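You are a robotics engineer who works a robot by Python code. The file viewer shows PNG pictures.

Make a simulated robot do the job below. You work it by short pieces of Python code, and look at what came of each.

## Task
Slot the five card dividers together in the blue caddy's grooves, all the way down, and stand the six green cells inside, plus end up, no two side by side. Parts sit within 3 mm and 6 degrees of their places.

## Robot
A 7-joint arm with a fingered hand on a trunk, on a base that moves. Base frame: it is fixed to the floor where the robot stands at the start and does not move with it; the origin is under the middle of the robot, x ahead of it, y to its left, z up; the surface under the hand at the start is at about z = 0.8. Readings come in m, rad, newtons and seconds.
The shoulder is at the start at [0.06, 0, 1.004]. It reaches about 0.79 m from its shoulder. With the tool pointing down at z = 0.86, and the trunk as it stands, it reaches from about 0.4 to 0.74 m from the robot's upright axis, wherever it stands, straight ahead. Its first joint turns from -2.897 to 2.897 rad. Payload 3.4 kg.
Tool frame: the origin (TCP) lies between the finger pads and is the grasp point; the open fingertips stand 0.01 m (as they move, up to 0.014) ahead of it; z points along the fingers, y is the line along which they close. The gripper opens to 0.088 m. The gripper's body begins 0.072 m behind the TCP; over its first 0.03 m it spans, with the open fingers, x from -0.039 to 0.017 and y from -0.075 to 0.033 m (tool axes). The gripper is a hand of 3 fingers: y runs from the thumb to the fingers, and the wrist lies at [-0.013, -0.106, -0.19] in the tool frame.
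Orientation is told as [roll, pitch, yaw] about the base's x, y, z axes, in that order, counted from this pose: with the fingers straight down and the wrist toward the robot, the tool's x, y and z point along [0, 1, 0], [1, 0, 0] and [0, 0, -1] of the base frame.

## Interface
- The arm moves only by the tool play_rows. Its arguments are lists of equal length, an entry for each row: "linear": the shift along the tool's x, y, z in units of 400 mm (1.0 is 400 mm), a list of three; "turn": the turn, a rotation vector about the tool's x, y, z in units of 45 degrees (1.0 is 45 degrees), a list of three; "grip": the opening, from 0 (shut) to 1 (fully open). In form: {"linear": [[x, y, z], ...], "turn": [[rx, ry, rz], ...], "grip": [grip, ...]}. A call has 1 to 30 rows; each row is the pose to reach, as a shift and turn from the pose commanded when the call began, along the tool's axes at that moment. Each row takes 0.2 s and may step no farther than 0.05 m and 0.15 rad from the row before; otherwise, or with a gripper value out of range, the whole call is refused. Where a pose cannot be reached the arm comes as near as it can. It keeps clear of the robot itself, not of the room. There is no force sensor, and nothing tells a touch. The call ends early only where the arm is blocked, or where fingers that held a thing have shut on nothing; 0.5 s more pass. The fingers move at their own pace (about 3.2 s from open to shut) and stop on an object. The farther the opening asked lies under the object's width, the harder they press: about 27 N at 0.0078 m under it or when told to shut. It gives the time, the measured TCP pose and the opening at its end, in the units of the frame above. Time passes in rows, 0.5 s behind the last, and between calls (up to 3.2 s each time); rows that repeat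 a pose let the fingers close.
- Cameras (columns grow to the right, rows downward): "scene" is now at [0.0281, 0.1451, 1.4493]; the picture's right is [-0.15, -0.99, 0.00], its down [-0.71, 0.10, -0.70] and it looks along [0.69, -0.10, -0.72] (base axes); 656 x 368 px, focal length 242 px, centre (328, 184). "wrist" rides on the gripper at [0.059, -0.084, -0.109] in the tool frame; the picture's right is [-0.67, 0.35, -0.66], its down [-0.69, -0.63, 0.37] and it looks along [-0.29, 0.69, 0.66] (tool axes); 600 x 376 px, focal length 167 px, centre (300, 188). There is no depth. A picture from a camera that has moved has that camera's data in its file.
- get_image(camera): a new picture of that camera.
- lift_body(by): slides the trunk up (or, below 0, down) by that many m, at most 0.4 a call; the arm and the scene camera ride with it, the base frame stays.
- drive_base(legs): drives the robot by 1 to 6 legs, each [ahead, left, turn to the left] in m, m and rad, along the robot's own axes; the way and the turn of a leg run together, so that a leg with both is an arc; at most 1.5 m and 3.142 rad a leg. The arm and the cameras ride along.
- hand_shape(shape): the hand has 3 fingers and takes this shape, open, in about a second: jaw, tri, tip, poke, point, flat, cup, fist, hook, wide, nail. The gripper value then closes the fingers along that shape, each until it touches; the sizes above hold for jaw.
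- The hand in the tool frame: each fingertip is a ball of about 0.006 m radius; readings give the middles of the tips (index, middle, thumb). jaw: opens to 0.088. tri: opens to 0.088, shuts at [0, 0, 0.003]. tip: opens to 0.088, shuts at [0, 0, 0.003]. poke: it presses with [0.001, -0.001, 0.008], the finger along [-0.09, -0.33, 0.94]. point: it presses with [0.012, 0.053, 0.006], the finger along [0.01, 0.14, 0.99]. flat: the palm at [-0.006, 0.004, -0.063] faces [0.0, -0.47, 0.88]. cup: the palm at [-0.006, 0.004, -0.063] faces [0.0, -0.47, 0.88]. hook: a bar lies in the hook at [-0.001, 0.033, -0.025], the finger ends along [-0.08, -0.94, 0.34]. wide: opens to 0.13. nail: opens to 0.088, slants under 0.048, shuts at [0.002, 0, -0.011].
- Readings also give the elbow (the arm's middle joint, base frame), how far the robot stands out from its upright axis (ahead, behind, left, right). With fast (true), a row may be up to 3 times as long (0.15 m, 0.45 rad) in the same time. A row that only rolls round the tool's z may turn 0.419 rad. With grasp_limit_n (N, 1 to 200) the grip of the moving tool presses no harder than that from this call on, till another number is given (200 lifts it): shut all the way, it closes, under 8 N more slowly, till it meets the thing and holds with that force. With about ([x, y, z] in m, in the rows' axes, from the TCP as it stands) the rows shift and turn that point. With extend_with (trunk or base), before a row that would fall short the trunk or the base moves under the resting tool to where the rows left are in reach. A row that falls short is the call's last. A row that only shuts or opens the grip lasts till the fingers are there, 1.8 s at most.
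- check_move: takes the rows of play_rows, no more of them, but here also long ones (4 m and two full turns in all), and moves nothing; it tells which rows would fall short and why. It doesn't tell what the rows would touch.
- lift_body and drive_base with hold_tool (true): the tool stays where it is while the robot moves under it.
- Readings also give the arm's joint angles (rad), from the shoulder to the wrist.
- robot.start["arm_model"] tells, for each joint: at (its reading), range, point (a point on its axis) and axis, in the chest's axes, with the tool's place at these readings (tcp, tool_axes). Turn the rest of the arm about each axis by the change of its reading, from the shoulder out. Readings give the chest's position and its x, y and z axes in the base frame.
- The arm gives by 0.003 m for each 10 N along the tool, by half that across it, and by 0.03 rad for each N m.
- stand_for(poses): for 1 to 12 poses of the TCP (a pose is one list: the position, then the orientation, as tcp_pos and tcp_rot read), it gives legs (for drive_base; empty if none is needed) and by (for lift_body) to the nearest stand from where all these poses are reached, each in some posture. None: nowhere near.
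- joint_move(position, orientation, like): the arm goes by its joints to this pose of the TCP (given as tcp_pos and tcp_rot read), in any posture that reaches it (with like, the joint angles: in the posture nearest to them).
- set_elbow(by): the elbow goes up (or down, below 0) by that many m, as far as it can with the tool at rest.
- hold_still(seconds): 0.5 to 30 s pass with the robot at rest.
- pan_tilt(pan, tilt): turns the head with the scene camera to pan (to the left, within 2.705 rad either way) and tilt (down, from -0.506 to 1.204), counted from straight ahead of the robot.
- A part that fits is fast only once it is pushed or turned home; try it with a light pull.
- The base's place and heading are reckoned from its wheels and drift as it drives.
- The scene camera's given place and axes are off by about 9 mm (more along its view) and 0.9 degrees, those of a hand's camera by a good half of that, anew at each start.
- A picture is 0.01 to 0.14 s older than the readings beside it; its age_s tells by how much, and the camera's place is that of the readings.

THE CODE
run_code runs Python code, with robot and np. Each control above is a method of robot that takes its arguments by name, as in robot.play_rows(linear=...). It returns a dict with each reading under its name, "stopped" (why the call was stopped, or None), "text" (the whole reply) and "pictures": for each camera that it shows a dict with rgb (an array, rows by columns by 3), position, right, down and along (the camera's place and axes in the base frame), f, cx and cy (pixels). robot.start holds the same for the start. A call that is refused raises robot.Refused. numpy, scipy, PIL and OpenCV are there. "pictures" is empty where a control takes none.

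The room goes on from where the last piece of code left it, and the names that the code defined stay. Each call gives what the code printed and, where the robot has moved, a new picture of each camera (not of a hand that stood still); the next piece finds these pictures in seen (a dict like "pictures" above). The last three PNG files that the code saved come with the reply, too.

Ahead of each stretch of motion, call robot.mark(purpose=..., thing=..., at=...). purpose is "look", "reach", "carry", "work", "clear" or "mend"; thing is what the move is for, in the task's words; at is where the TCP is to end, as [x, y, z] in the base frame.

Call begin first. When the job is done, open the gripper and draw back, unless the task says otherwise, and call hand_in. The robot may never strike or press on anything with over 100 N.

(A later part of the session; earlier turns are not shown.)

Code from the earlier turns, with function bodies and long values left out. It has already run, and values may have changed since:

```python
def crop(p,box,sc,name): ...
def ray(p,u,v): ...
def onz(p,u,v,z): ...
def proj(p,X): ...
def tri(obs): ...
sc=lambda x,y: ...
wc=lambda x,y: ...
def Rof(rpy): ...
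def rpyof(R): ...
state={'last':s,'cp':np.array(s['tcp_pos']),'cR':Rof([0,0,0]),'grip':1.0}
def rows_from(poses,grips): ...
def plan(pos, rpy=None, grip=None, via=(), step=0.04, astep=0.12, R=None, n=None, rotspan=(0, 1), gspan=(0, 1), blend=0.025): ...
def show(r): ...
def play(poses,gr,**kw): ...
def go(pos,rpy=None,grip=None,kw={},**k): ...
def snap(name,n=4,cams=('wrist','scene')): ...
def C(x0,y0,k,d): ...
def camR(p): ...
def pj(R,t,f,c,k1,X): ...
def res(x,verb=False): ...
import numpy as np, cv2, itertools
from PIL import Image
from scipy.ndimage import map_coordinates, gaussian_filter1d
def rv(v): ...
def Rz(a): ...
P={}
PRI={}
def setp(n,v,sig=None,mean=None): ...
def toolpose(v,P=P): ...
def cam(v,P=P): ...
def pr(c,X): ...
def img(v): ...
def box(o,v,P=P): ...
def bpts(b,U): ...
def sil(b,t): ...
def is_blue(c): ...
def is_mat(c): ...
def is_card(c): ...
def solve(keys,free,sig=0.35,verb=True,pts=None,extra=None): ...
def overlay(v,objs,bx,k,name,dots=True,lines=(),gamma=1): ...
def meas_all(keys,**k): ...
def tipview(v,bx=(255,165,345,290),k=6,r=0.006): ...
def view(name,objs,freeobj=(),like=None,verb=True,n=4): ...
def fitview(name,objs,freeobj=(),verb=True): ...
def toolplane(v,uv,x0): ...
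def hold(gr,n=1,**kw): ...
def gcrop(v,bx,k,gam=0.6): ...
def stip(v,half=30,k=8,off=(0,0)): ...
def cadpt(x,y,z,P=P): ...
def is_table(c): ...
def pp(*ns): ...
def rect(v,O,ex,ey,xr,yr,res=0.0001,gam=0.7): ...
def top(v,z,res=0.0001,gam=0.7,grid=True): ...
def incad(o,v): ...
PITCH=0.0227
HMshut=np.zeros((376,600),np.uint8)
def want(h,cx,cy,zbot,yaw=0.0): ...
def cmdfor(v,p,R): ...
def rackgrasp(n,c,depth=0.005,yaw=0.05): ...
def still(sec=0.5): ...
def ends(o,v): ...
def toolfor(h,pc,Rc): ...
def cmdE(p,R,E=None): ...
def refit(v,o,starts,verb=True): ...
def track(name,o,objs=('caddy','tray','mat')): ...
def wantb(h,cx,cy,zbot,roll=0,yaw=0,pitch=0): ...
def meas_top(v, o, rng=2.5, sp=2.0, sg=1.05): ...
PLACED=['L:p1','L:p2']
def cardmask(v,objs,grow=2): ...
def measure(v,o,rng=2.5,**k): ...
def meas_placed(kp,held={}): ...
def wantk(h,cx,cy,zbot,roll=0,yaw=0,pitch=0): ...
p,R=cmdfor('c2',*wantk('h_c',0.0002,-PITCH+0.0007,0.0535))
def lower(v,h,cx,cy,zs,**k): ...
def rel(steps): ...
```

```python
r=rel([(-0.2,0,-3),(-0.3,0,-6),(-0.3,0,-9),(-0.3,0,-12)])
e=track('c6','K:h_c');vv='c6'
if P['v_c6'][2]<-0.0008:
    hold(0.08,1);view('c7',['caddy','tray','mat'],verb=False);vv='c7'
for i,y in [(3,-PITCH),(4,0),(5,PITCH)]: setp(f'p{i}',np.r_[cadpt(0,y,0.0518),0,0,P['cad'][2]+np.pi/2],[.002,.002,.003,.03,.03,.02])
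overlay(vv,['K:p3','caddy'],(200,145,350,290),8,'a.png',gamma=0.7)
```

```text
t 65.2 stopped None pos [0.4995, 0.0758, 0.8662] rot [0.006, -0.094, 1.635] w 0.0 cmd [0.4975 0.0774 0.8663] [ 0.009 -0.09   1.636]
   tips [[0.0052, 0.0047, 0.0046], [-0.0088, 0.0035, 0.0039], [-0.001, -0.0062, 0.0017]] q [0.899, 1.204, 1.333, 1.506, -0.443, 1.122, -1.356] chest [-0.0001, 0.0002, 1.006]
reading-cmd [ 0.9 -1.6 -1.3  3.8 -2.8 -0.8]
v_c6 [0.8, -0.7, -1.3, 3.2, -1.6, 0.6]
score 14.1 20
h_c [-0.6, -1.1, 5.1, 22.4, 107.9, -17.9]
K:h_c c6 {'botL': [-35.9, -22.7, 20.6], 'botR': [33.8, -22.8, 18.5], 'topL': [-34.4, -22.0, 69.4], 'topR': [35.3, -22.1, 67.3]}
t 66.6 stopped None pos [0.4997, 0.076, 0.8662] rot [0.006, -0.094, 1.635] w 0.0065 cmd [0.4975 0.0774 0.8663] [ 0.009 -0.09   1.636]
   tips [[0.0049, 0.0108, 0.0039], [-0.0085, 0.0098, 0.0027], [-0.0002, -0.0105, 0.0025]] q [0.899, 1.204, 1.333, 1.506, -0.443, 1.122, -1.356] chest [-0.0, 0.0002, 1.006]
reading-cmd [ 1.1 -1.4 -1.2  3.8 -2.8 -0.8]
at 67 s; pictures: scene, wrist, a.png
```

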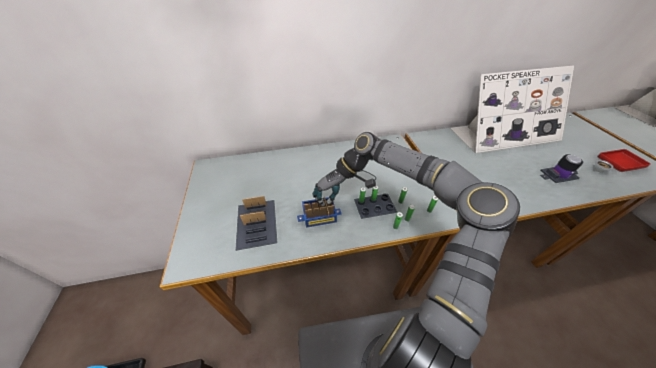

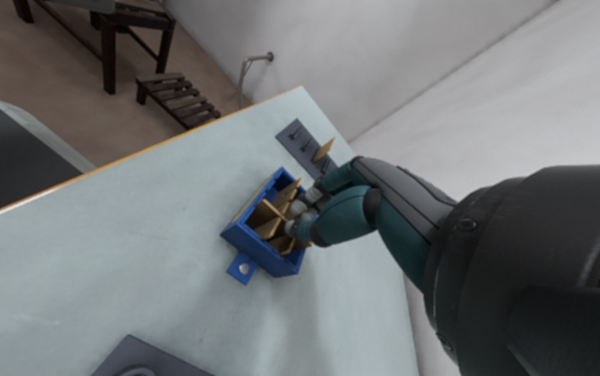

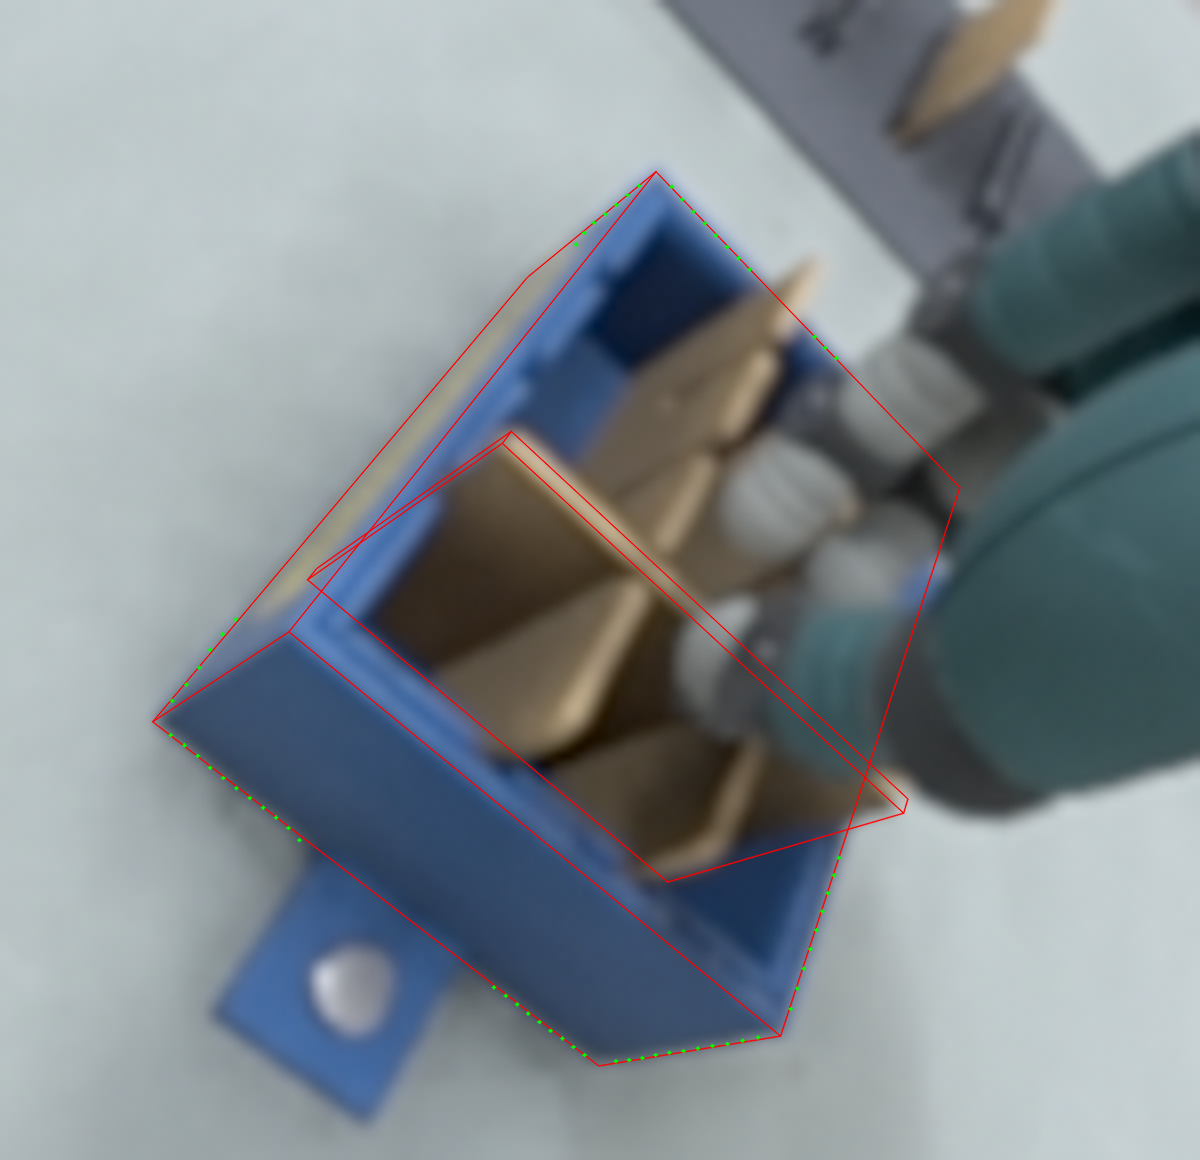

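```python
PLACED.append('K:p3')
def to_rack(n,name,others,thing):
    g=rackgrasp(n,0.0015)+[0.0015,0,0];c0=state['cp']
    robot.mark(purpose='reach',thing=thing,at=g.tolist())
    pl=plan([g[0]-0.0003,g[1]+0.001,0.870],[0,0,0.05],grip=0.16,via=[c0+[0,0.005,0.035],[g[0],g[1]-0.015,0.892]],step=0.03,rotspan=(0.04,0.92),astep=0.135,gspan=(0.2,0.5))
    c=robot.check_move(**rows_from(*pl));assert 'every row is in reach' in c['text'],c['text']
    play(*pl);view(name,['mat','caddy','K:'+n]+others);print(toolpose(name)[0],g)
    overlay(name,['K:'+n,'mat']+others+PLACED,(170,120,440,376),5,'a.png',gamma=0.7)
    return g
g=to_rack('r3b','d0',['K:r5'],'second short card divider')
```

```text
t 70.4 stopped None pos [0.4976, 0.3035, 0.8674] rot [-0.001, 0.0, 0.051] w 0.0124 cmd [0.4986 0.3036 0.87  ] [-0.    0.    0.05]
   tips [[0.005, 0.0131, 0.0045], [-0.0092, 0.013, 0.0028], [-0.0002, -0.0133, 0.0022]] q [-0.646, 0.552, 0.08, 1.637, -0.836, 0.576, 1.283] chest [-0.0, 0.0009, 1.0055]
reading-cmd [-0.9 -0.4 -2.  -1.  -0.1  1. ]
   d0 mat 196 mean 0.02 rms 0.09;   d0 caddy 53 mean 0.06 rms 0.16;   d0 K:r3b 19 mean -0.29 rms 0.19;   d0 K:r5 19 mean 0.04 rms 0.16;cost 14.8 it 1
v_d0 [-1.  -0.6 -2.2  0.8 -0.2  1. ] +- [0.1 0.1 0.1 0.8 1.1 0.4]
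[0.49753322 0.30303154 0.86776098] [0.49887693 0.30260638 0.84747405]
at 70 s; pictures: scene, wrist, a.png
```

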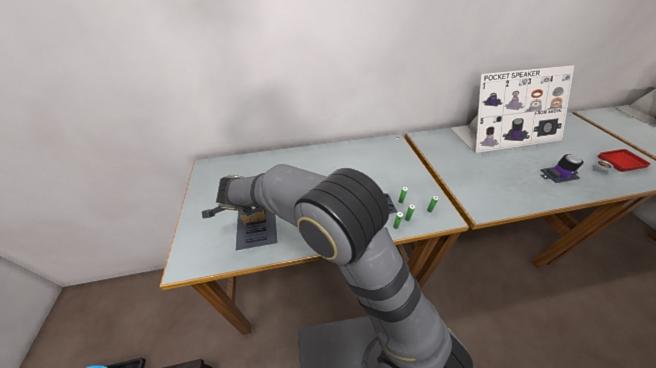

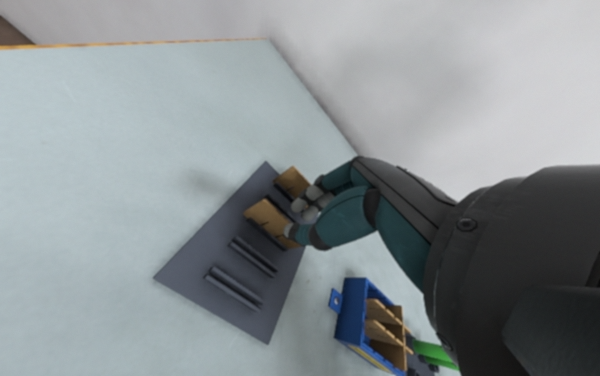

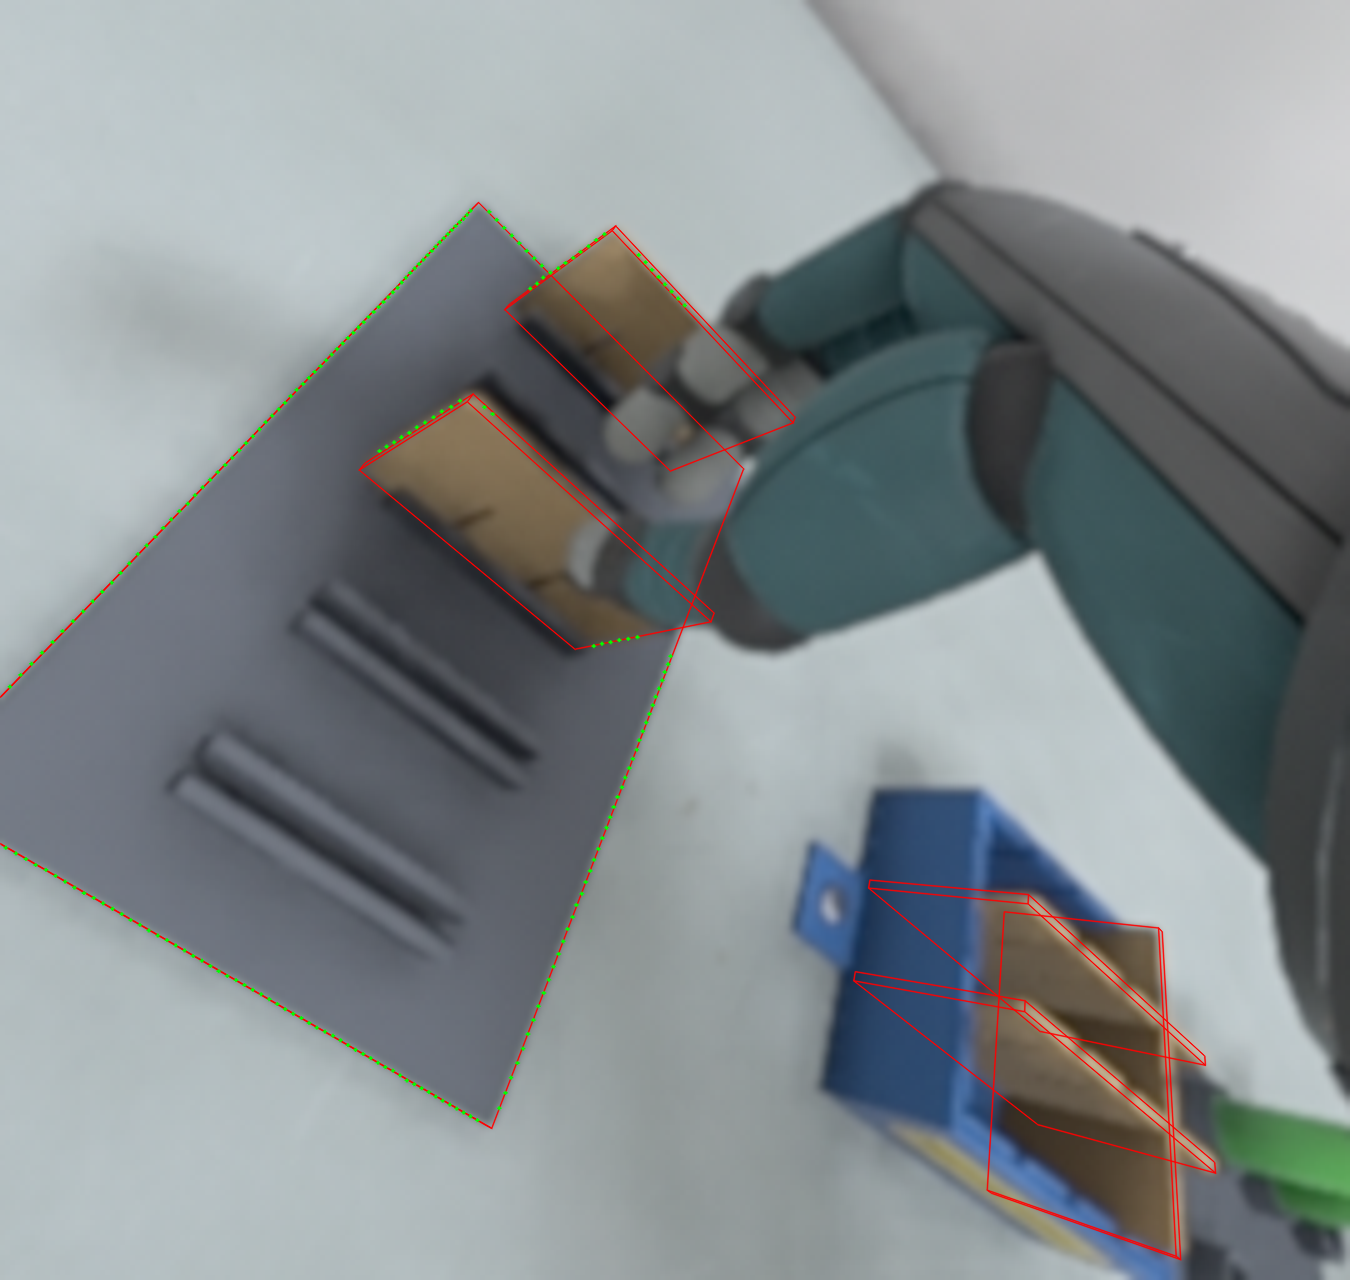

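```python
HK=np.array([-0.8,-1.1,5.2,-3,80,-12])*1e-3
def pick_carry(g,v0,h,cy,name,thing):
    p=g-0.5*(P['v_'+v0][:3]+np.array([0.0004,-0.0013,-0.0017]))
    r=go(p,[0,0,0.051],n=3)
    assert abs(r['tcp_pos'][2]-g[2])<0.0025 and abs(r['tcp_rot'][1])<0.009
    r=hold(0.0,2)
    setp(h,HK,[0.001,0.003,0.001,0.1,0.1,0.05])
    tg,Rt=wantk(h,0,cy,0.059);c0=state['cp']
    pl=plan(tg+[0,0,0.002],R=Rt,via=[c0+[0,0,0.062],[tg[0]+(c0[0]-tg[0])*0.15,tg[1]+0.04,0.92]],step=0.025,blend=0.03,rotspan=(0.14,0.93),astep=0.135)
    c=robot.check_move(**rows_from(*pl));assert 'every row is in reach' in c['text'],c['text']
    robot.mark(purpose='carry',thing=thing,at=wantk(h,0,cy,0.019)[0].tolist())
    play(*pl);view(name,['caddy','tray','mat'])
    refit(name,'K:'+h,[HK+[0,0,0,a,b,0] for a in(-0.03,0,0.03) for b in(-0.08,-0.04,0,0.04)])
    overlay(name,['K:'+h,'caddy'],(185,165,340,310),8,'a.png',gamma=0.7)
pick_carry(g,'d0','h_d',0.0004,'d2','second short card divider')
```

```text
t 71.5 stopped None pos [0.4987, 0.3049, 0.8474] rot [-0.002, 0.001, 0.051] w 0.0124 cmd [0.4992 0.3035 0.8494] [0.    0.    0.051]
   tips [[0.005, 0.0131, 0.0045], [-0.0092, 0.013, 0.0028], [-0.0002, -0.0133, 0.0022]] q [-0.667, 0.597, 0.049, 1.641, -0.874, 0.532, 1.335] chest [-0.0, 0.0009, 1.0055]
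t 72.7 stopped None pos [0.4983, 0.3044, 0.8472] rot [0.001, 0.001, 0.051] w 0.0 cmd [0.4992 0.3035 0.8494] [0.    0.    0.051]
   tips [[0.005, 0.0042, 0.0038], [-0.0081, 0.005, 0.0033], [-0.0001, -0.0052, 0.0025]] q [-0.668, 0.595, 0.049, 1.644, -0.876, 0.531, 1.339] chest [-0.0, 0.0009, 1.0055]
t 77.0 stopped None pos [0.4974, 0.0981, 0.9044] rot [0.005, -0.08, 1.631] w 0.0 cmd [0.4968 0.0993 0.9063] [ 0.003 -0.08   1.632]
   tips [[0.0038, 0.0042, 0.0033], [-0.0081, 0.005, 0.0033], [-0.0008, -0.0055, 0.0034]] q [0.843, 1.038, 1.29, 1.499, -0.283, 1.119, -1.354] chest [-0.0016, 0.0009, 1.0069]
reading-cmd [ 0.2 -1.7 -1.1 -0.2  2.5 -1.3]
   d2 caddy 67 mean -0.05 rms 0.18;   d2 tray 8 mean 0.04 rms 0.28;   d2 mat 74 mean 0.04 rms 0.07;cost 9.8 it 1
v_d2 [ 0.6 -1.3 -1.4 -1.9  3.4 -1.6] +- [0.1 0.1 0.1 0.7 1.2 0.6]
score 31.2 34
h_d [0.2, -2.2, 6.0, -21.2, 41.8, 25.4]
K:h_d d2 {'botL': [-32.5, 0.6, 60.0], 'botR': [37.3, 3.0, 61.1], 'topL': [-33.2, -1.2, 108.7], 'topR': [36.5, 1.2, 109.9]}
at 77 s; pictures: scene, wrist, a.png
```

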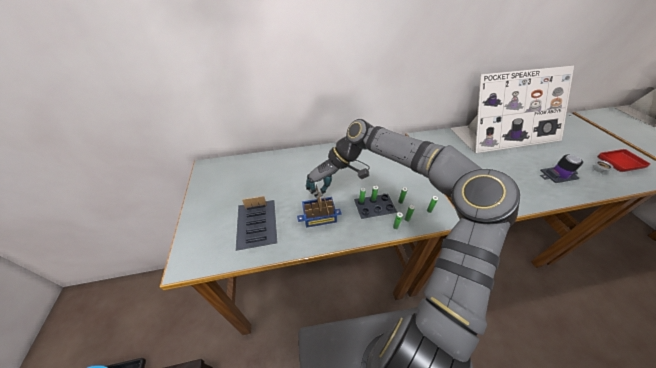

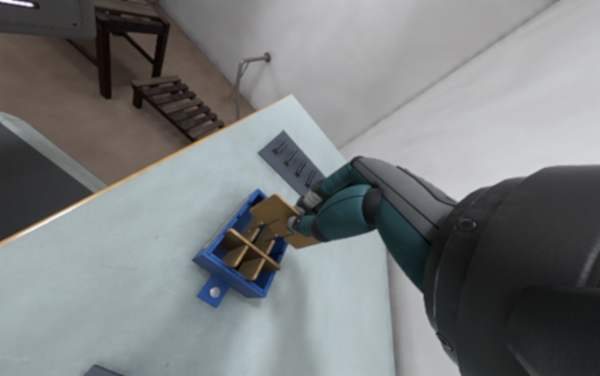

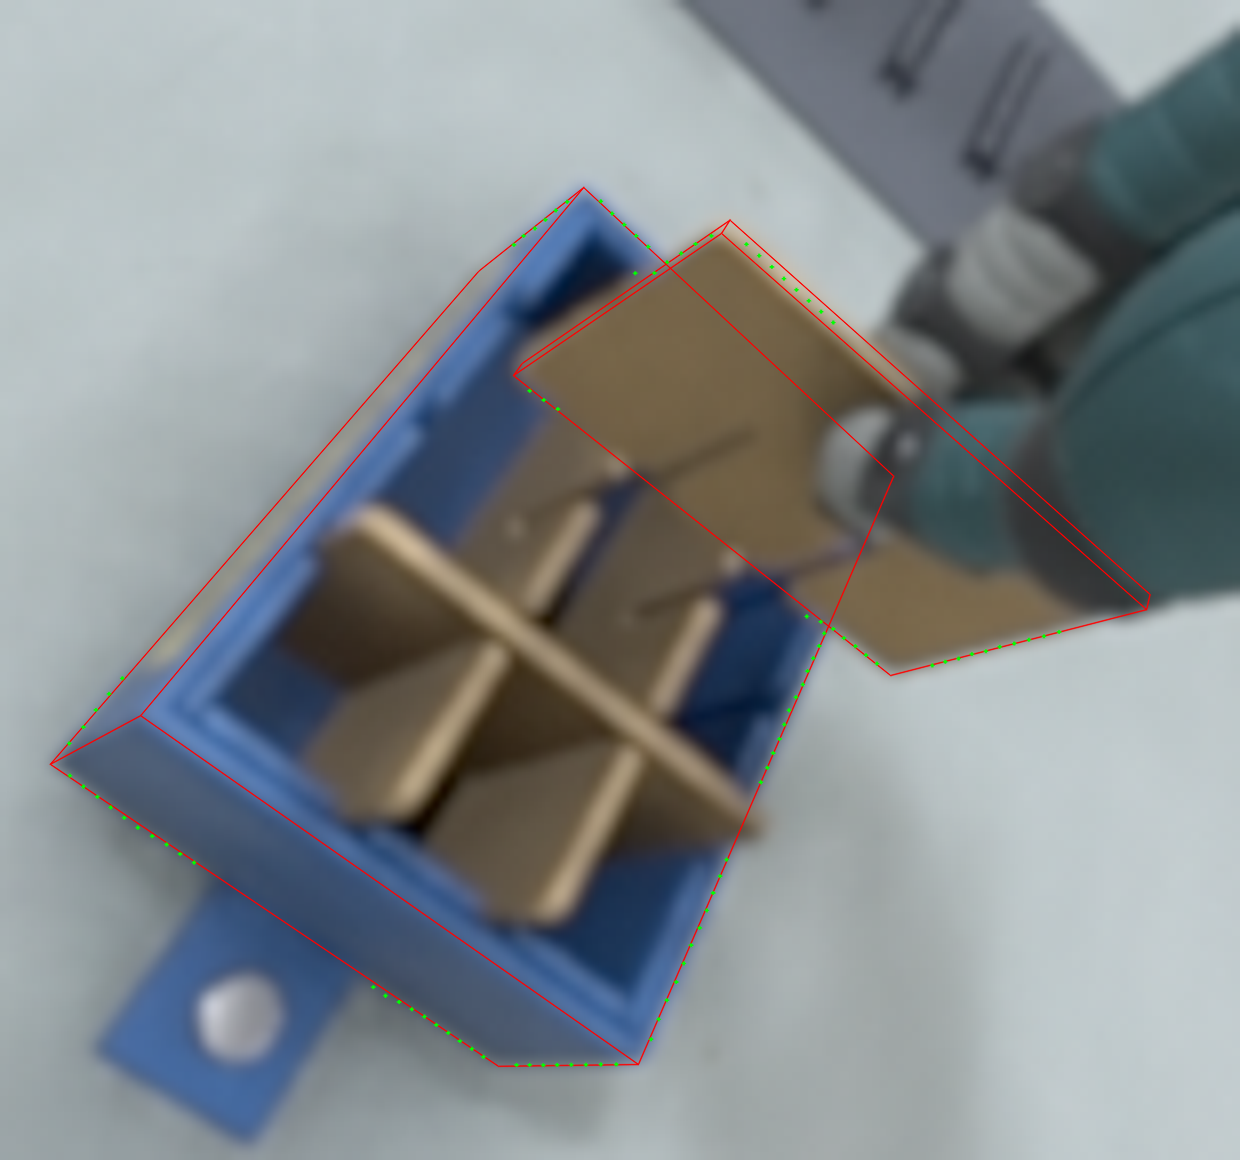

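```python
p,R=cmdfor('d2',*wantk('h_d',0.0001,0.0005,0.0535))
go(p,R=R,n=3)
e=track('d3','K:h_d')
overlay('d3',['K:h_d','caddy'],(185,165,340,310),8,'a.png',gamma=0.7)
```

```text
t 78.1 stopped None pos [0.4968, 0.0992, 0.8972] rot [0.019, -0.043, 1.594] w 0.0 cmd [0.4951 0.0996 0.8993] [ 0.018 -0.043  1.597]
   tips [[0.0038, 0.0042, 0.0033], [-0.0081, 0.005, 0.0033], [-0.0008, -0.0055, 0.0034]] q [0.834, 1.016, 1.264, 1.527, -0.293, 1.084, -1.309] chest [-0.0016, 0.0009, 1.0069]
reading-cmd [ 1.2 -0.7 -1.7 -0.3  0.7 -2.5]
v_d3 [-0.0, -0.4, -2.7, -0.2, 2.8, -1.8]
score 27.7 35
h_d [-0.5, -0.9, 6.3, -18.5, 40.6, 8.2]
K:h_d d3 {'botL': [-36.9, 1.6, 52.5], 'botR': [32.9, 0.3, 52.3], 'topL': [-36.7, 1.4, 101.2], 'topR': [33.0, 0.2, 101.1]}
at 78 s; pictures: scene, wrist, a.png
```

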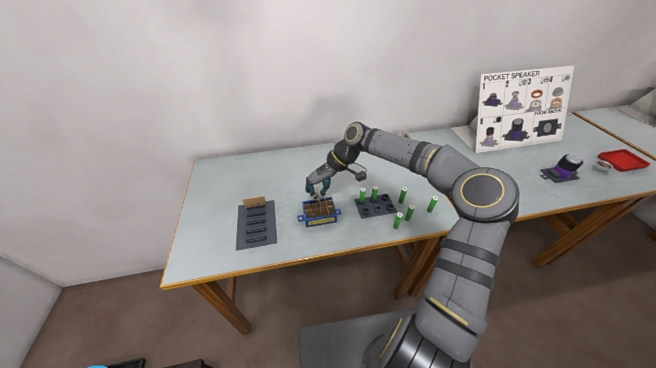

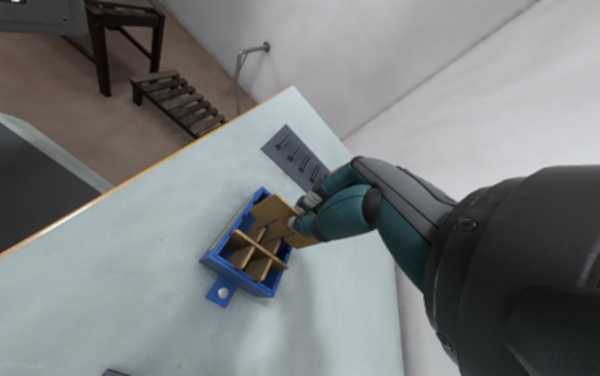

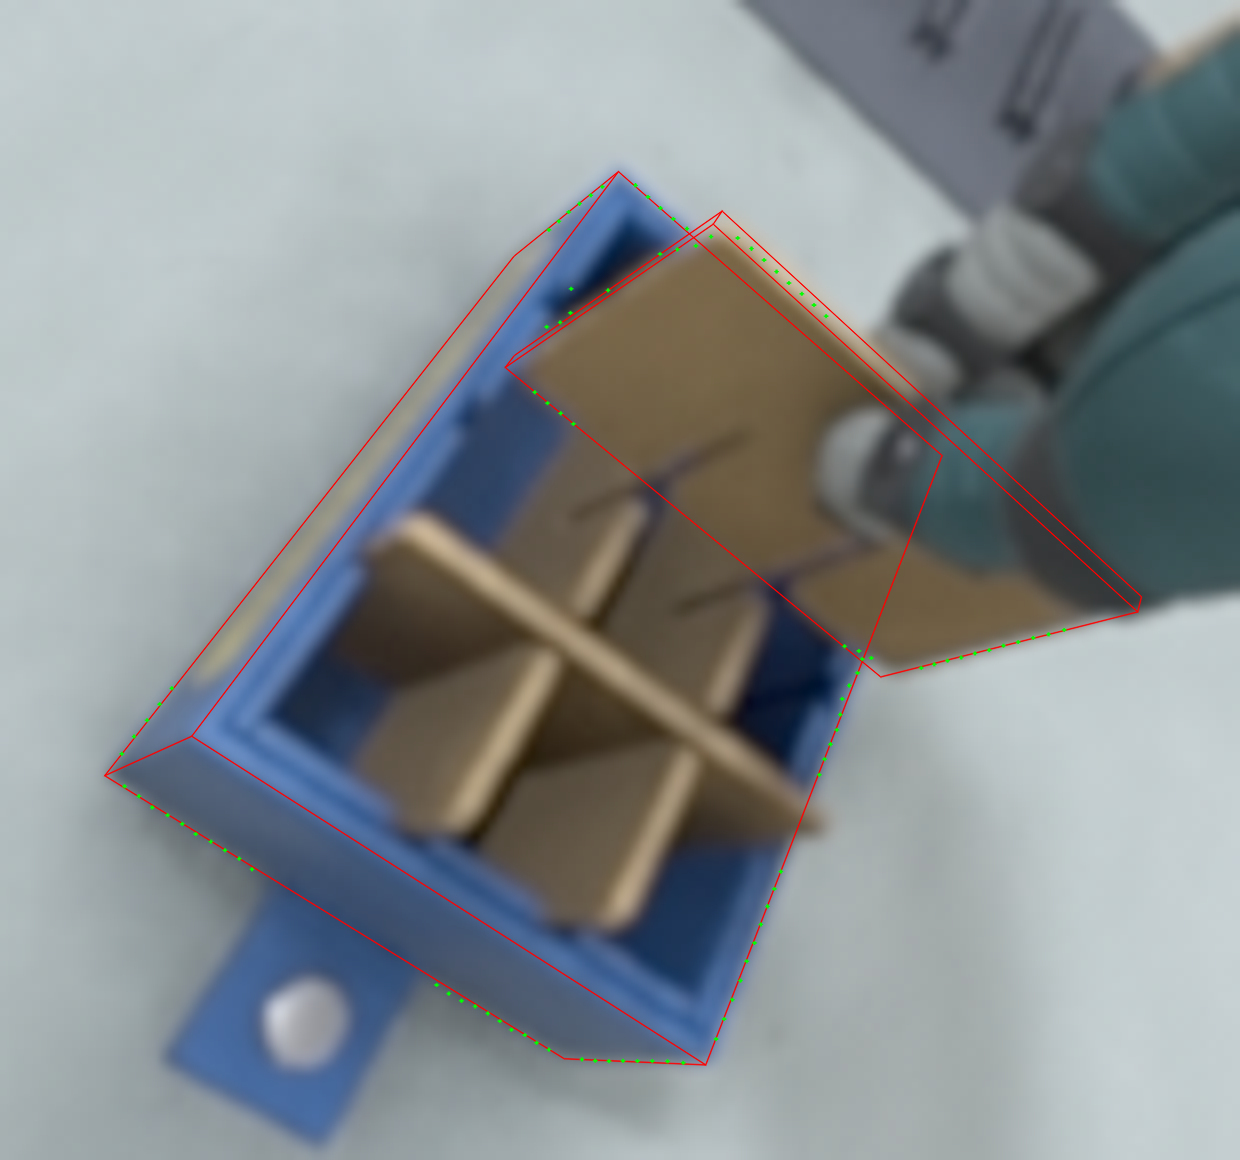

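```python
def meas_side(v,o,rng=2.5,sp=1.5,margin=2.0):
    I=img(v);c=cam(v);b=box(o,v);ctr=pr(c,bpts(b,np.full(3,.5)));out=[];ss=np.arange(-rng-4,rng+3.01,0.1)
    for a,e,k in sil(b,c[1]):
        if k!=1 or min(a[2],e[2])>0.99: continue
        A,B=pr(c,bpts(b,a)),pr(c,bpts(b,e));L=np.linalg.norm(B-A)
        if L<2*margin+2: continue
        n=np.array([B[1]-A[1],A[0]-B[0]])/L
        if n@(A-ctr)<0: n=-n
        for t in np.linspace(margin/L,1-margin/L,int(L/sp)):
            U=a+t*(e-a);u=pr(c,bpts(b,U))
            if HMshut[int(u[1]),int(u[0])] or 0.001<U[2]<0.13: continue
            yy=(U[1]-.5)*2*b[3][1]
            if o[0]=='K' and U[2]<.01 and abs(abs(yy)-.01135)<0.006: continue
            pts=u+ss[:,None]*n-0.5
            pf=np.stack([map_coordinates(I[...,ch],[pts[:,1],pts[:,0]],order=1) for ch in range(3)],1)
            g=pf[:,0]-pf[:,2]
            if g[:15].min()<12: continue
            j=np.nonzero(g<0.4*g[:15].mean())[0]
            if not len(j): continue
            i=j[0];ok=True
            for it in range(3):
                if i<20 or i>len(ss)-20: ok=False;break
                ci,co=pf[i-18],pf[i+18];d=co-ci;q=(pf[i-18:i+19]-ci)@d/(d@d);i=i-18+int(np.nonzero(q>=0.5)[0][0])
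            if not ok or abs(ss[i])>rng or co[2]-co[0]<0 or ci[0]-ci[2]<14: continue
            out.append(np.r_[U,u+(ss[i]-0.05)*n,n])
    return np.array(out).reshape(-1,7)
measure1=measure
def measure(v,o,rng=2.5,**k):
    if ':h_' in o: return np.vstack([meas_side(v,o,rng),meas_top(v,o,rng)])
    return measure1(v,o,rng=rng,**k)
for v in ['c2','c3','c4']: refit(v,'K:h_c',[np.array([-0.8,-1.1,5.2,-2.1,95.7,-18.5])*1e-3])
for v in ['d2','d3']: refit(v,'K:h_d',[np.array([0.2,-2.2,6.0,-21.2,41.8,25.4])*1e-3])
solve([('d2','K:h_d'),('d3','K:h_d')],['h_d'],pts=[],extra=[]);incad('K:h_d','d3')
overlay('d3',['K:h_d','caddy'],(185,165,340,310),8,'a.png',gamma=0.7)
```

```text
score 53.9 60
h_c [-0.9, -1.0, 5.5, -5.6, 97.1, -15.1]
K:h_c c2 {'botL': [-36.2, -26.3, 60.3], 'botR': [33.6, -27.4, 60.9], 'topL': [-36.5, -21.7, 108.9], 'topR': [33.3, -22.7, 109.4]}
score 54.8 60
h_c [-1.1, -0.9, 5.6, -5.2, 91.8, -15.3]
K:h_c c3 {'botL': [-34.2, -23.2, 53.2], 'botR': [35.6, -23.6, 53.1], 'topL': [-34.1, -23.2, 101.9], 'topR': [35.7, -23.7, 101.9]}
score 54.3 58
h_c [-0.7, -1.1, 4.9, -0.7, 97.1, -22.6]
K:h_c c4 {'botL': [-34.9, -21.2, 43.1], 'botR': [34.9, -21.5, 42.6], 'topL': [-34.6, -21.0, 91.9], 'topR': [35.2, -21.4, 91.4]}
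score 38.9 56
h_d [-1.2, -1.4, 7.0, 3.2, 31.2, 21.6]
K:h_d d2 {'botL': [-34.5, -0.3, 61.7], 'botR': [35.2, 2.0, 61.2], 'topL': [-34.0, -2.6, 110.5], 'topR': [35.7, -0.3, 109.9]}
score 48.1 56
h_d [-0.5, -0.8, 6.2, -20.8, 40.2, 6.6]
K:h_d d3 {'botL': [-36.8, 1.6, 52.4], 'botR': [33.0, 0.3, 52.4], 'topL': [-36.8, 1.5, 101.1], 'topR': [33.0, 0.2, 101.1]}
   d2 K:h_d 56 mean 0.24 rms 0.54;   d3 K:h_d 56 mean 0.09 rms 0.41;cost 15.1 it 3
h_d [ -0.9  -0.8   6.9 -16.4  36.8  12.5] +- [0.3 0.2 0.4 5.6 3.3 4.3]
K:h_d d3 {'botL': [-37.0, 1.2, 53.1], 'botR': [32.7, 0.3, 52.8], 'topL': [-36.8, 0.8, 101.9], 'topR': [33.0, -0.1, 101.6]}
at 78 s; pictures: a.png
```

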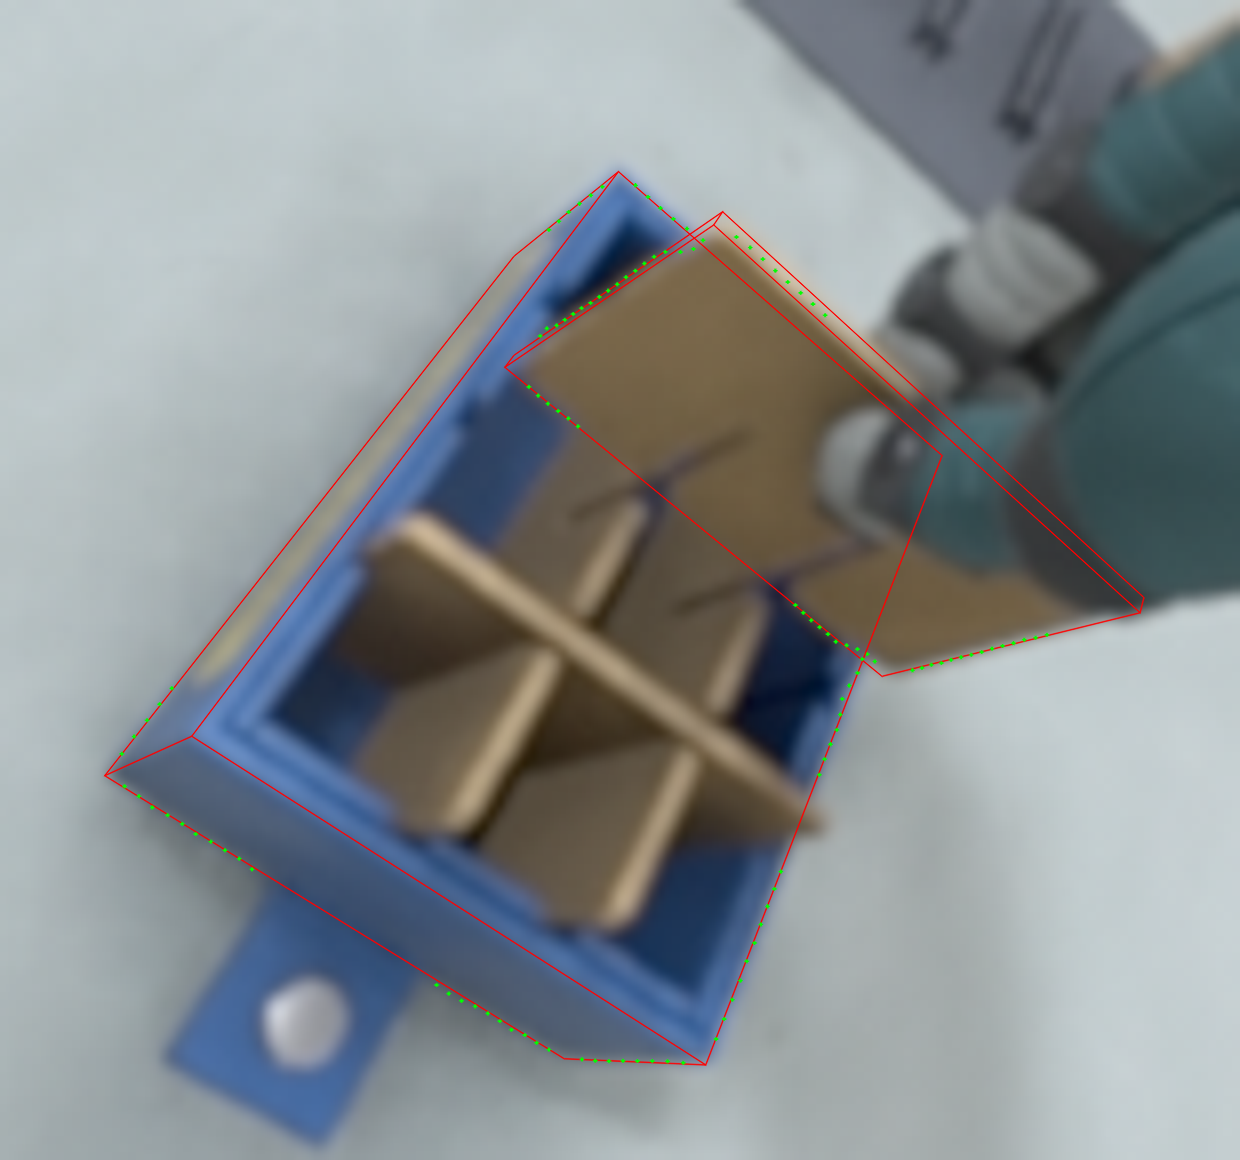

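```python
SLOT=[0.01135,-0.01135]
def meas_slots(v,o,rng=2.5):
    I=img(v);c=cam(v);b=box(o,v);out=[];L=2*b[3][1]
    for y in SLOT:
        U0=np.array([0,.5+y/L,.17]);U1=np.array([0,.5+y/L,.42]);A,B=pr(c,bpts(b,U0)),pr(c,bpts(b,U1));n=np.array([B[1]-A[1],A[0]-B[0]]);n/=np.linalg.norm(n)
        for t in np.linspace(0,1,9):
            U=U0+t*(U1-U0);u=pr(c,bpts(b,U))
            if np.linalg.norm(u-[295,224])<12.5: continue
            ss=np.arange(-rng-2,rng+2.01,.1);pts=u+ss[:,None]*n-.5
            g=gaussian_filter1d(map_coordinates(I[...,0],[pts[:,1],pts[:,0]],order=1),7,order=2,mode='nearest');g[abs(ss)>rng]=-9;i=np.argmax(g)
            if g[i]>0.015 and abs(ss[i])<rng-.1: out.append(np.r_[U,u+ss[i]*n,n])
    return np.array(out).reshape(-1,7)
def slotys(v,o):
    m=meas_slots(v,o);c=cam(v);b=box(o,v);ys=[]
    for q in m:
        d=b[1].T@c[0]@np.r_[(q[3:5]-c[3])/c[2],1];t=b[1].T@(c[1]-b[0]);ys.append((t+d*(b[2][0]-t[0])/d[0])[1])
    ys=np.array(ys)*1e3;return ys[ys>0].round(1),ys[ys<0].round(1)
for v in ['c2','c3']:
    refit(v,'K:h_c',[np.array([-0.8,-1.1,5.2,-2.1,95.7,-18.5])*1e-3],False);print(slotys(v,'K:h_c'))
a,b_=slotys('c3','K:h_c');SLOT=[a.mean()/1e3,b_.mean()/1e3]
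def measure(v,o,rng=2.5,**k):
    if ':h_' in o:
        m=meas_side(v,o,rng)
        if len(m):
            q=m[:,3:5];m=m[cardmask(v,PLACED,1)[q[:,1].astype(int),q[:,0].astype(int)]==0]
        return np.vstack([m,meas_top(v,o,rng)]+([meas_slots(v,o,rng)] if ends(o,v)[0,2]>46 else []))
    return measure1(v,o,rng=rng,**k)
for v in ['d2','d3']: refit(v,'K:h_d',[np.array([0.2,-2.2,6.0,-21.2,41.8,25.4])*1e-3])
solve([('d2','K:h_d'),('d3','K:h_d')],['h_d'],pts=[],extra=[]);incad('K:h_d','d3')
overlay('d3',['K:h_d','caddy'],(185,165,340,310),8,'a.png',gamma=0.7)
```

```text
(array([10.7, 10.8, 10.7, 10.7, 10.7, 10.7, 10.7, 10.6, 10.7]), array([-11.7, -11.6, -11.6, -11.7, -11.6, -11.7, -11.9, -11.7]))
(array([10.7, 10.5, 10.4, 10.4, 10.4, 10.5, 10.5, 10.6, 10.6]), array([-11.9, -11.7, -11.7, -11.7, -11.7, -11.9, -12. , -11.8]))
score 51.7 65
h_d [-1.0, -0.5, 7.4, -29.7, 31.1, 14.8]
K:h_d d2 {'botL': [-33.7, 0.2, 61.0], 'botR': [36.0, 1.8, 62.7], 'topL': [-34.9, -2.1, 109.7], 'topR': [34.9, -0.5, 111.4]}
score 58.9 68
h_d [-0.5, -0.7, 6.4, -24.5, 42.0, 7.6]
K:h_d d3 {'botL': [-36.7, 1.5, 52.4], 'botR': [33.1, 0.2, 52.6], 'topL': [-36.9, 1.4, 101.1], 'topR': [32.9, 0.2, 101.4]}
   d2 K:h_d 65 mean 0.21 rms 0.51;   d3 K:h_d 68 mean 0.07 rms 0.39;cost 17.5 it 8
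h_d [ -1.   -0.5   7.3 -23.1  37.   15.1] +- [0.3 0.2 0.4 5.4 3.4 4.3]
K:h_d d3 {'botL': [-36.9, 0.9, 53.3], 'botR': [32.9, 0.2, 53.4], 'topL': [-37.0, 0.6, 102.1], 'topR': [32.7, -0.1, 102.2]}
at 78 s; pictures: a.png
```

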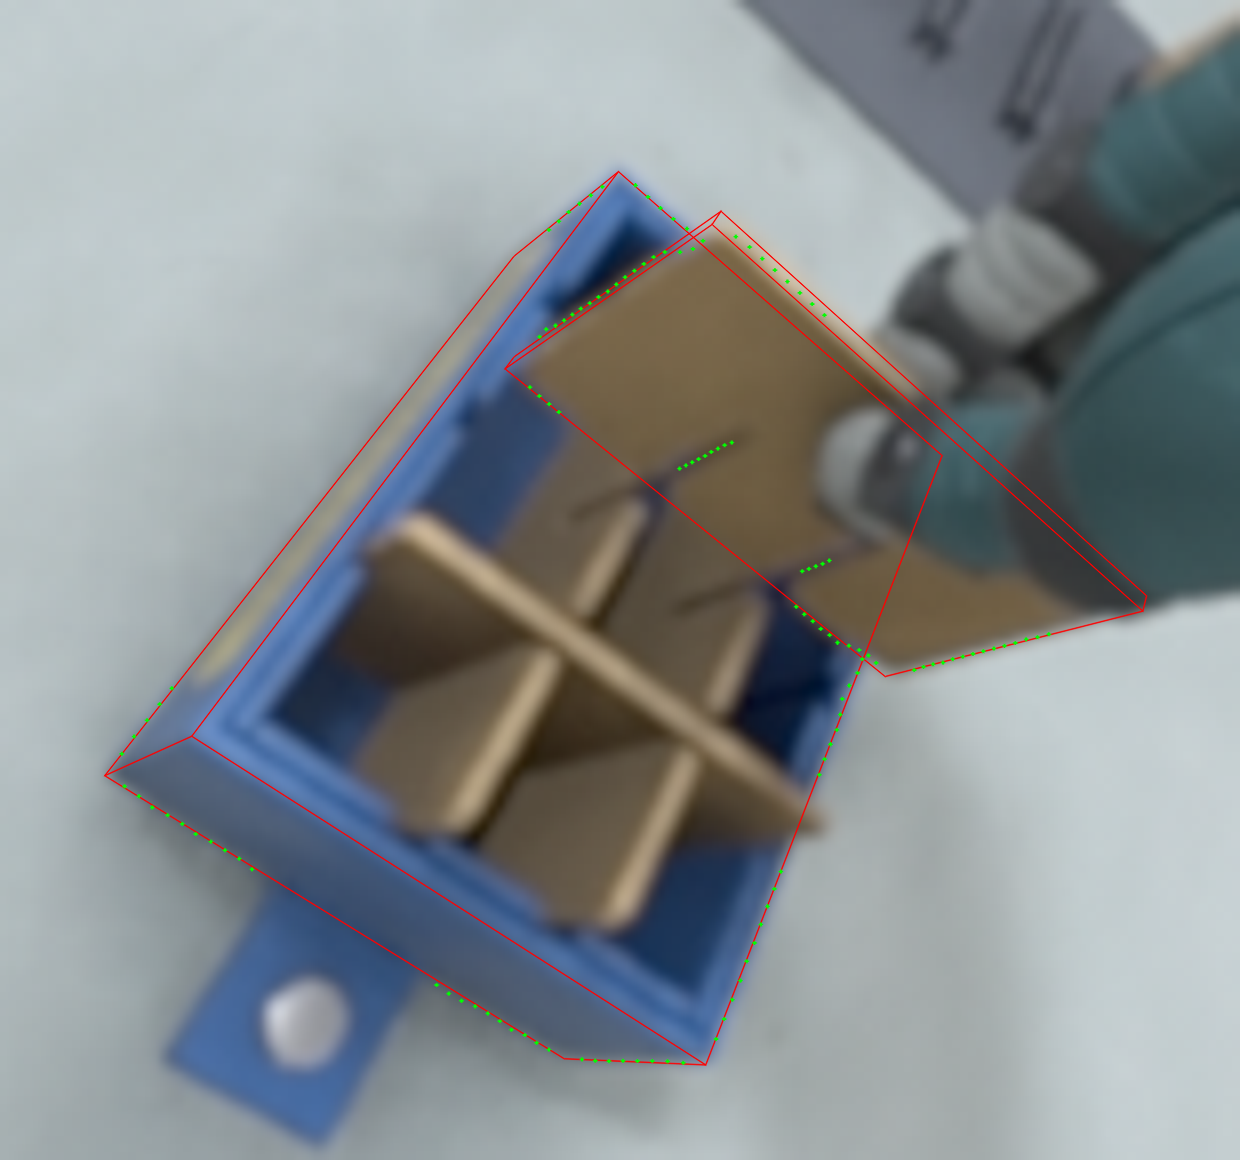

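```python
P['h_d']=np.array([-0.5,-0.8,6.3,-22,41,9])*1e-3
robot.mark(purpose='work',thing='second short card divider',at=wantk('h_d',0,0,0.019)[0].tolist())
lower('d3','h_d',-0.0002,0.0005,[0.0524,0.0508,0.047,0.043])
e=track('d4','K:h_d')
overlay('d4',['K:h_d','caddy'],(185,165,340,310),8,'a.png',gamma=0.7)
```

```text
t 79.5 stopped None pos [0.4974, 0.0988, 0.8872] rot [0.02, -0.044, 1.609] w 0.0 cmd [0.4968 0.0993 0.8899] [ 0.019 -0.041  1.613]
   tips [[0.0055, 0.004, 0.0037], [-0.0081, 0.005, 0.0033], [-0.0008, -0.0055, 0.0034]] q [0.82, 1.037, 1.25, 1.515, -0.304, 1.086, -1.332] chest [-0.0016, 0.001, 1.0069]
reading-cmd [ 0.6 -0.6 -2.4  3.   0.8 -4. ]
v_d4 [-0.3, -0.7, -2.4, 2.3, 1.9, -0.6]
score 47.4 52
h_d [0.1, -0.8, 5.6, -0.7, 49.2, 41.0]
K:h_d d4 {'botL': [-36.3, -0.7, 43.4], 'botR': [33.4, 1.7, 42.0], 'topL': [-35.4, -0.4, 92.2], 'topR': [34.3, 1.9, 90.8]}
at 79 s; pictures: scene, wrist, a.png
```

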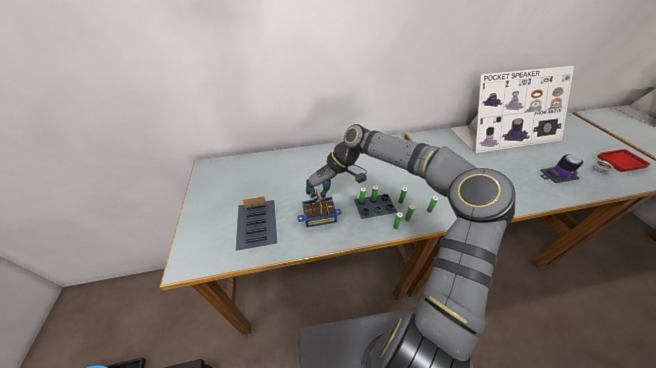

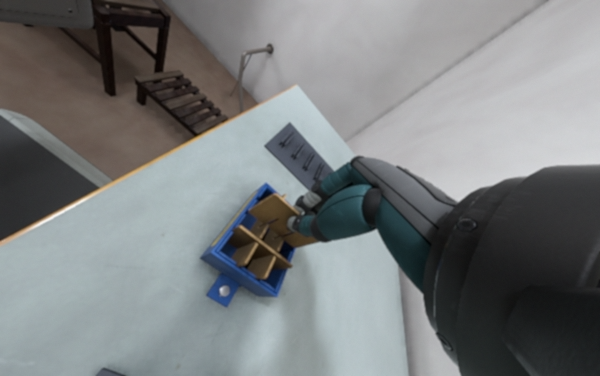

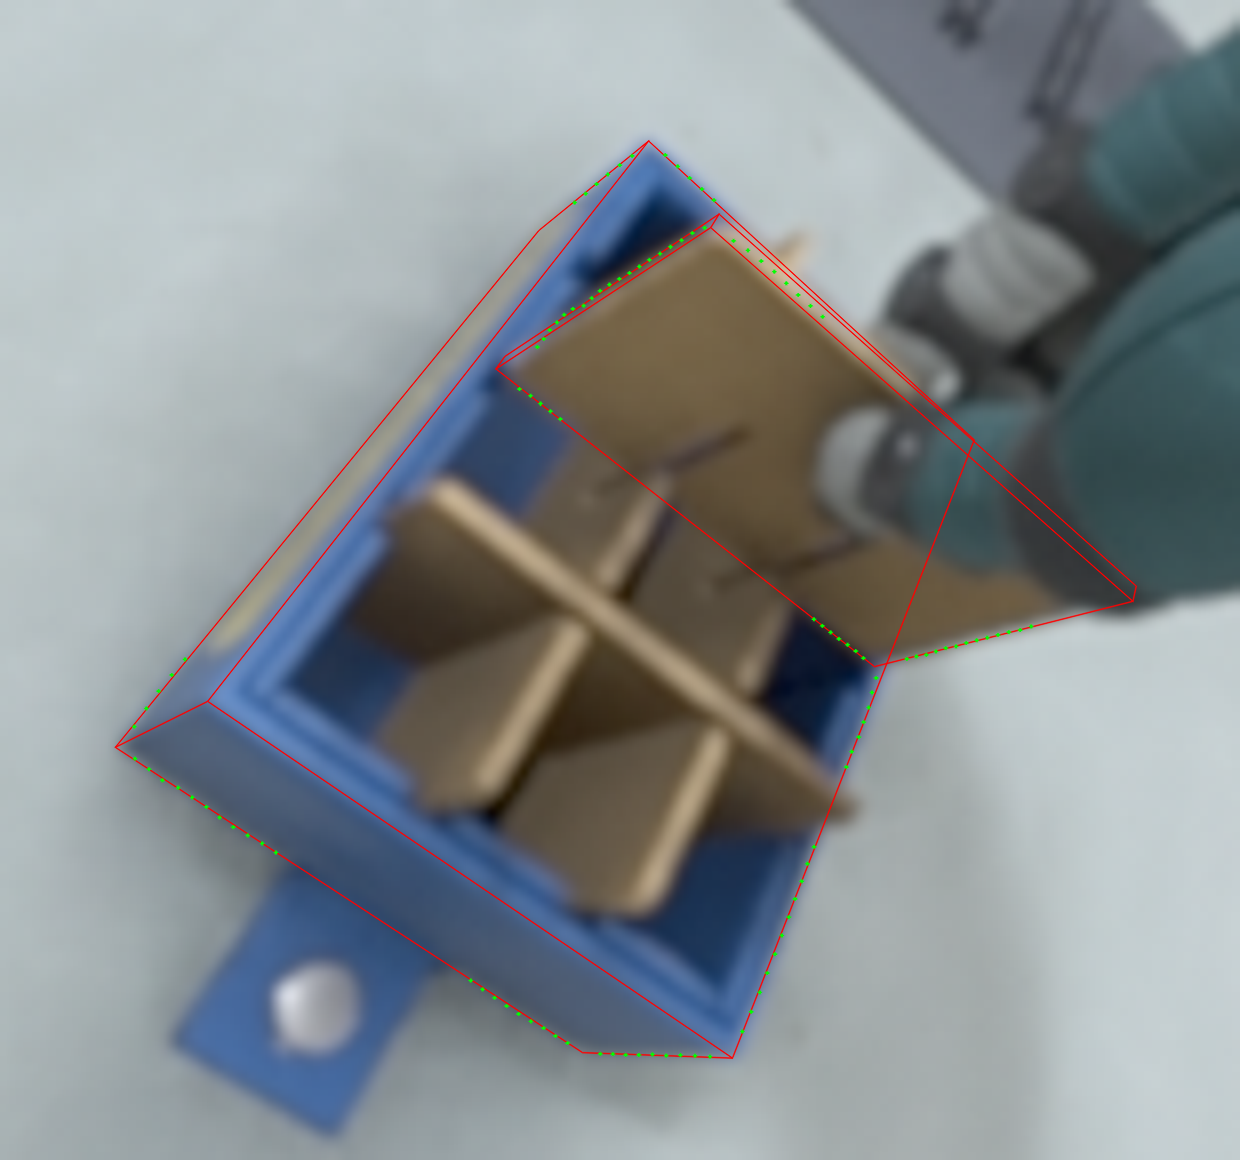

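```python
lower('d4','h_d',0.0,0.0005,[0.0415,0.039])
e=track('d5','K:h_d');vv='d5'
if abs(e[:2,0].mean())<0.7 and np.abs(e[:2,1]-0.5).max()<0.9:
    lower('d5','h_d',0.0,0.0005,[0.0365,0.0335,0.031]);e=track('d6','K:h_d');vv='d6'
overlay(vv,['K:h_d','caddy'],(185,165,340,310),8,'a.png',gamma=0.7)
```

```text
t 80.3 stopped None pos [0.4981, 0.0991, 0.8835] rot [0.001, -0.049, 1.582] w 0.0 cmd [0.4975 0.0992 0.8862] [-0.    -0.047  1.58 ]
   tips [[0.0055, 0.004, 0.0037], [-0.0081, 0.005, 0.0033], [-0.0008, -0.0055, 0.0034]] q [0.843, 1.031, 1.251, 1.553, -0.305, 1.03, -1.325] chest [-0.0016, 0.0009, 1.0069]
reading-cmd [ 0.3 -0.7 -2.5  2.2  1.1  1.8]
v_d5 [0.3, 0.0, -3.0, 2.4, 0.5, 2.6]
score 49.6 52
h_d [-0.2, -0.7, 6.0, -0.8, 43.2, 30.1]
K:h_d d5 {'botL': [-34.4, 1.5, 38.7], 'botR': [35.4, 0.9, 38.8], 'topL': [-34.4, 1.2, 87.5], 'topR': [35.4, 0.6, 87.6]}
at 80 s; pictures: scene, wrist, a.png
```

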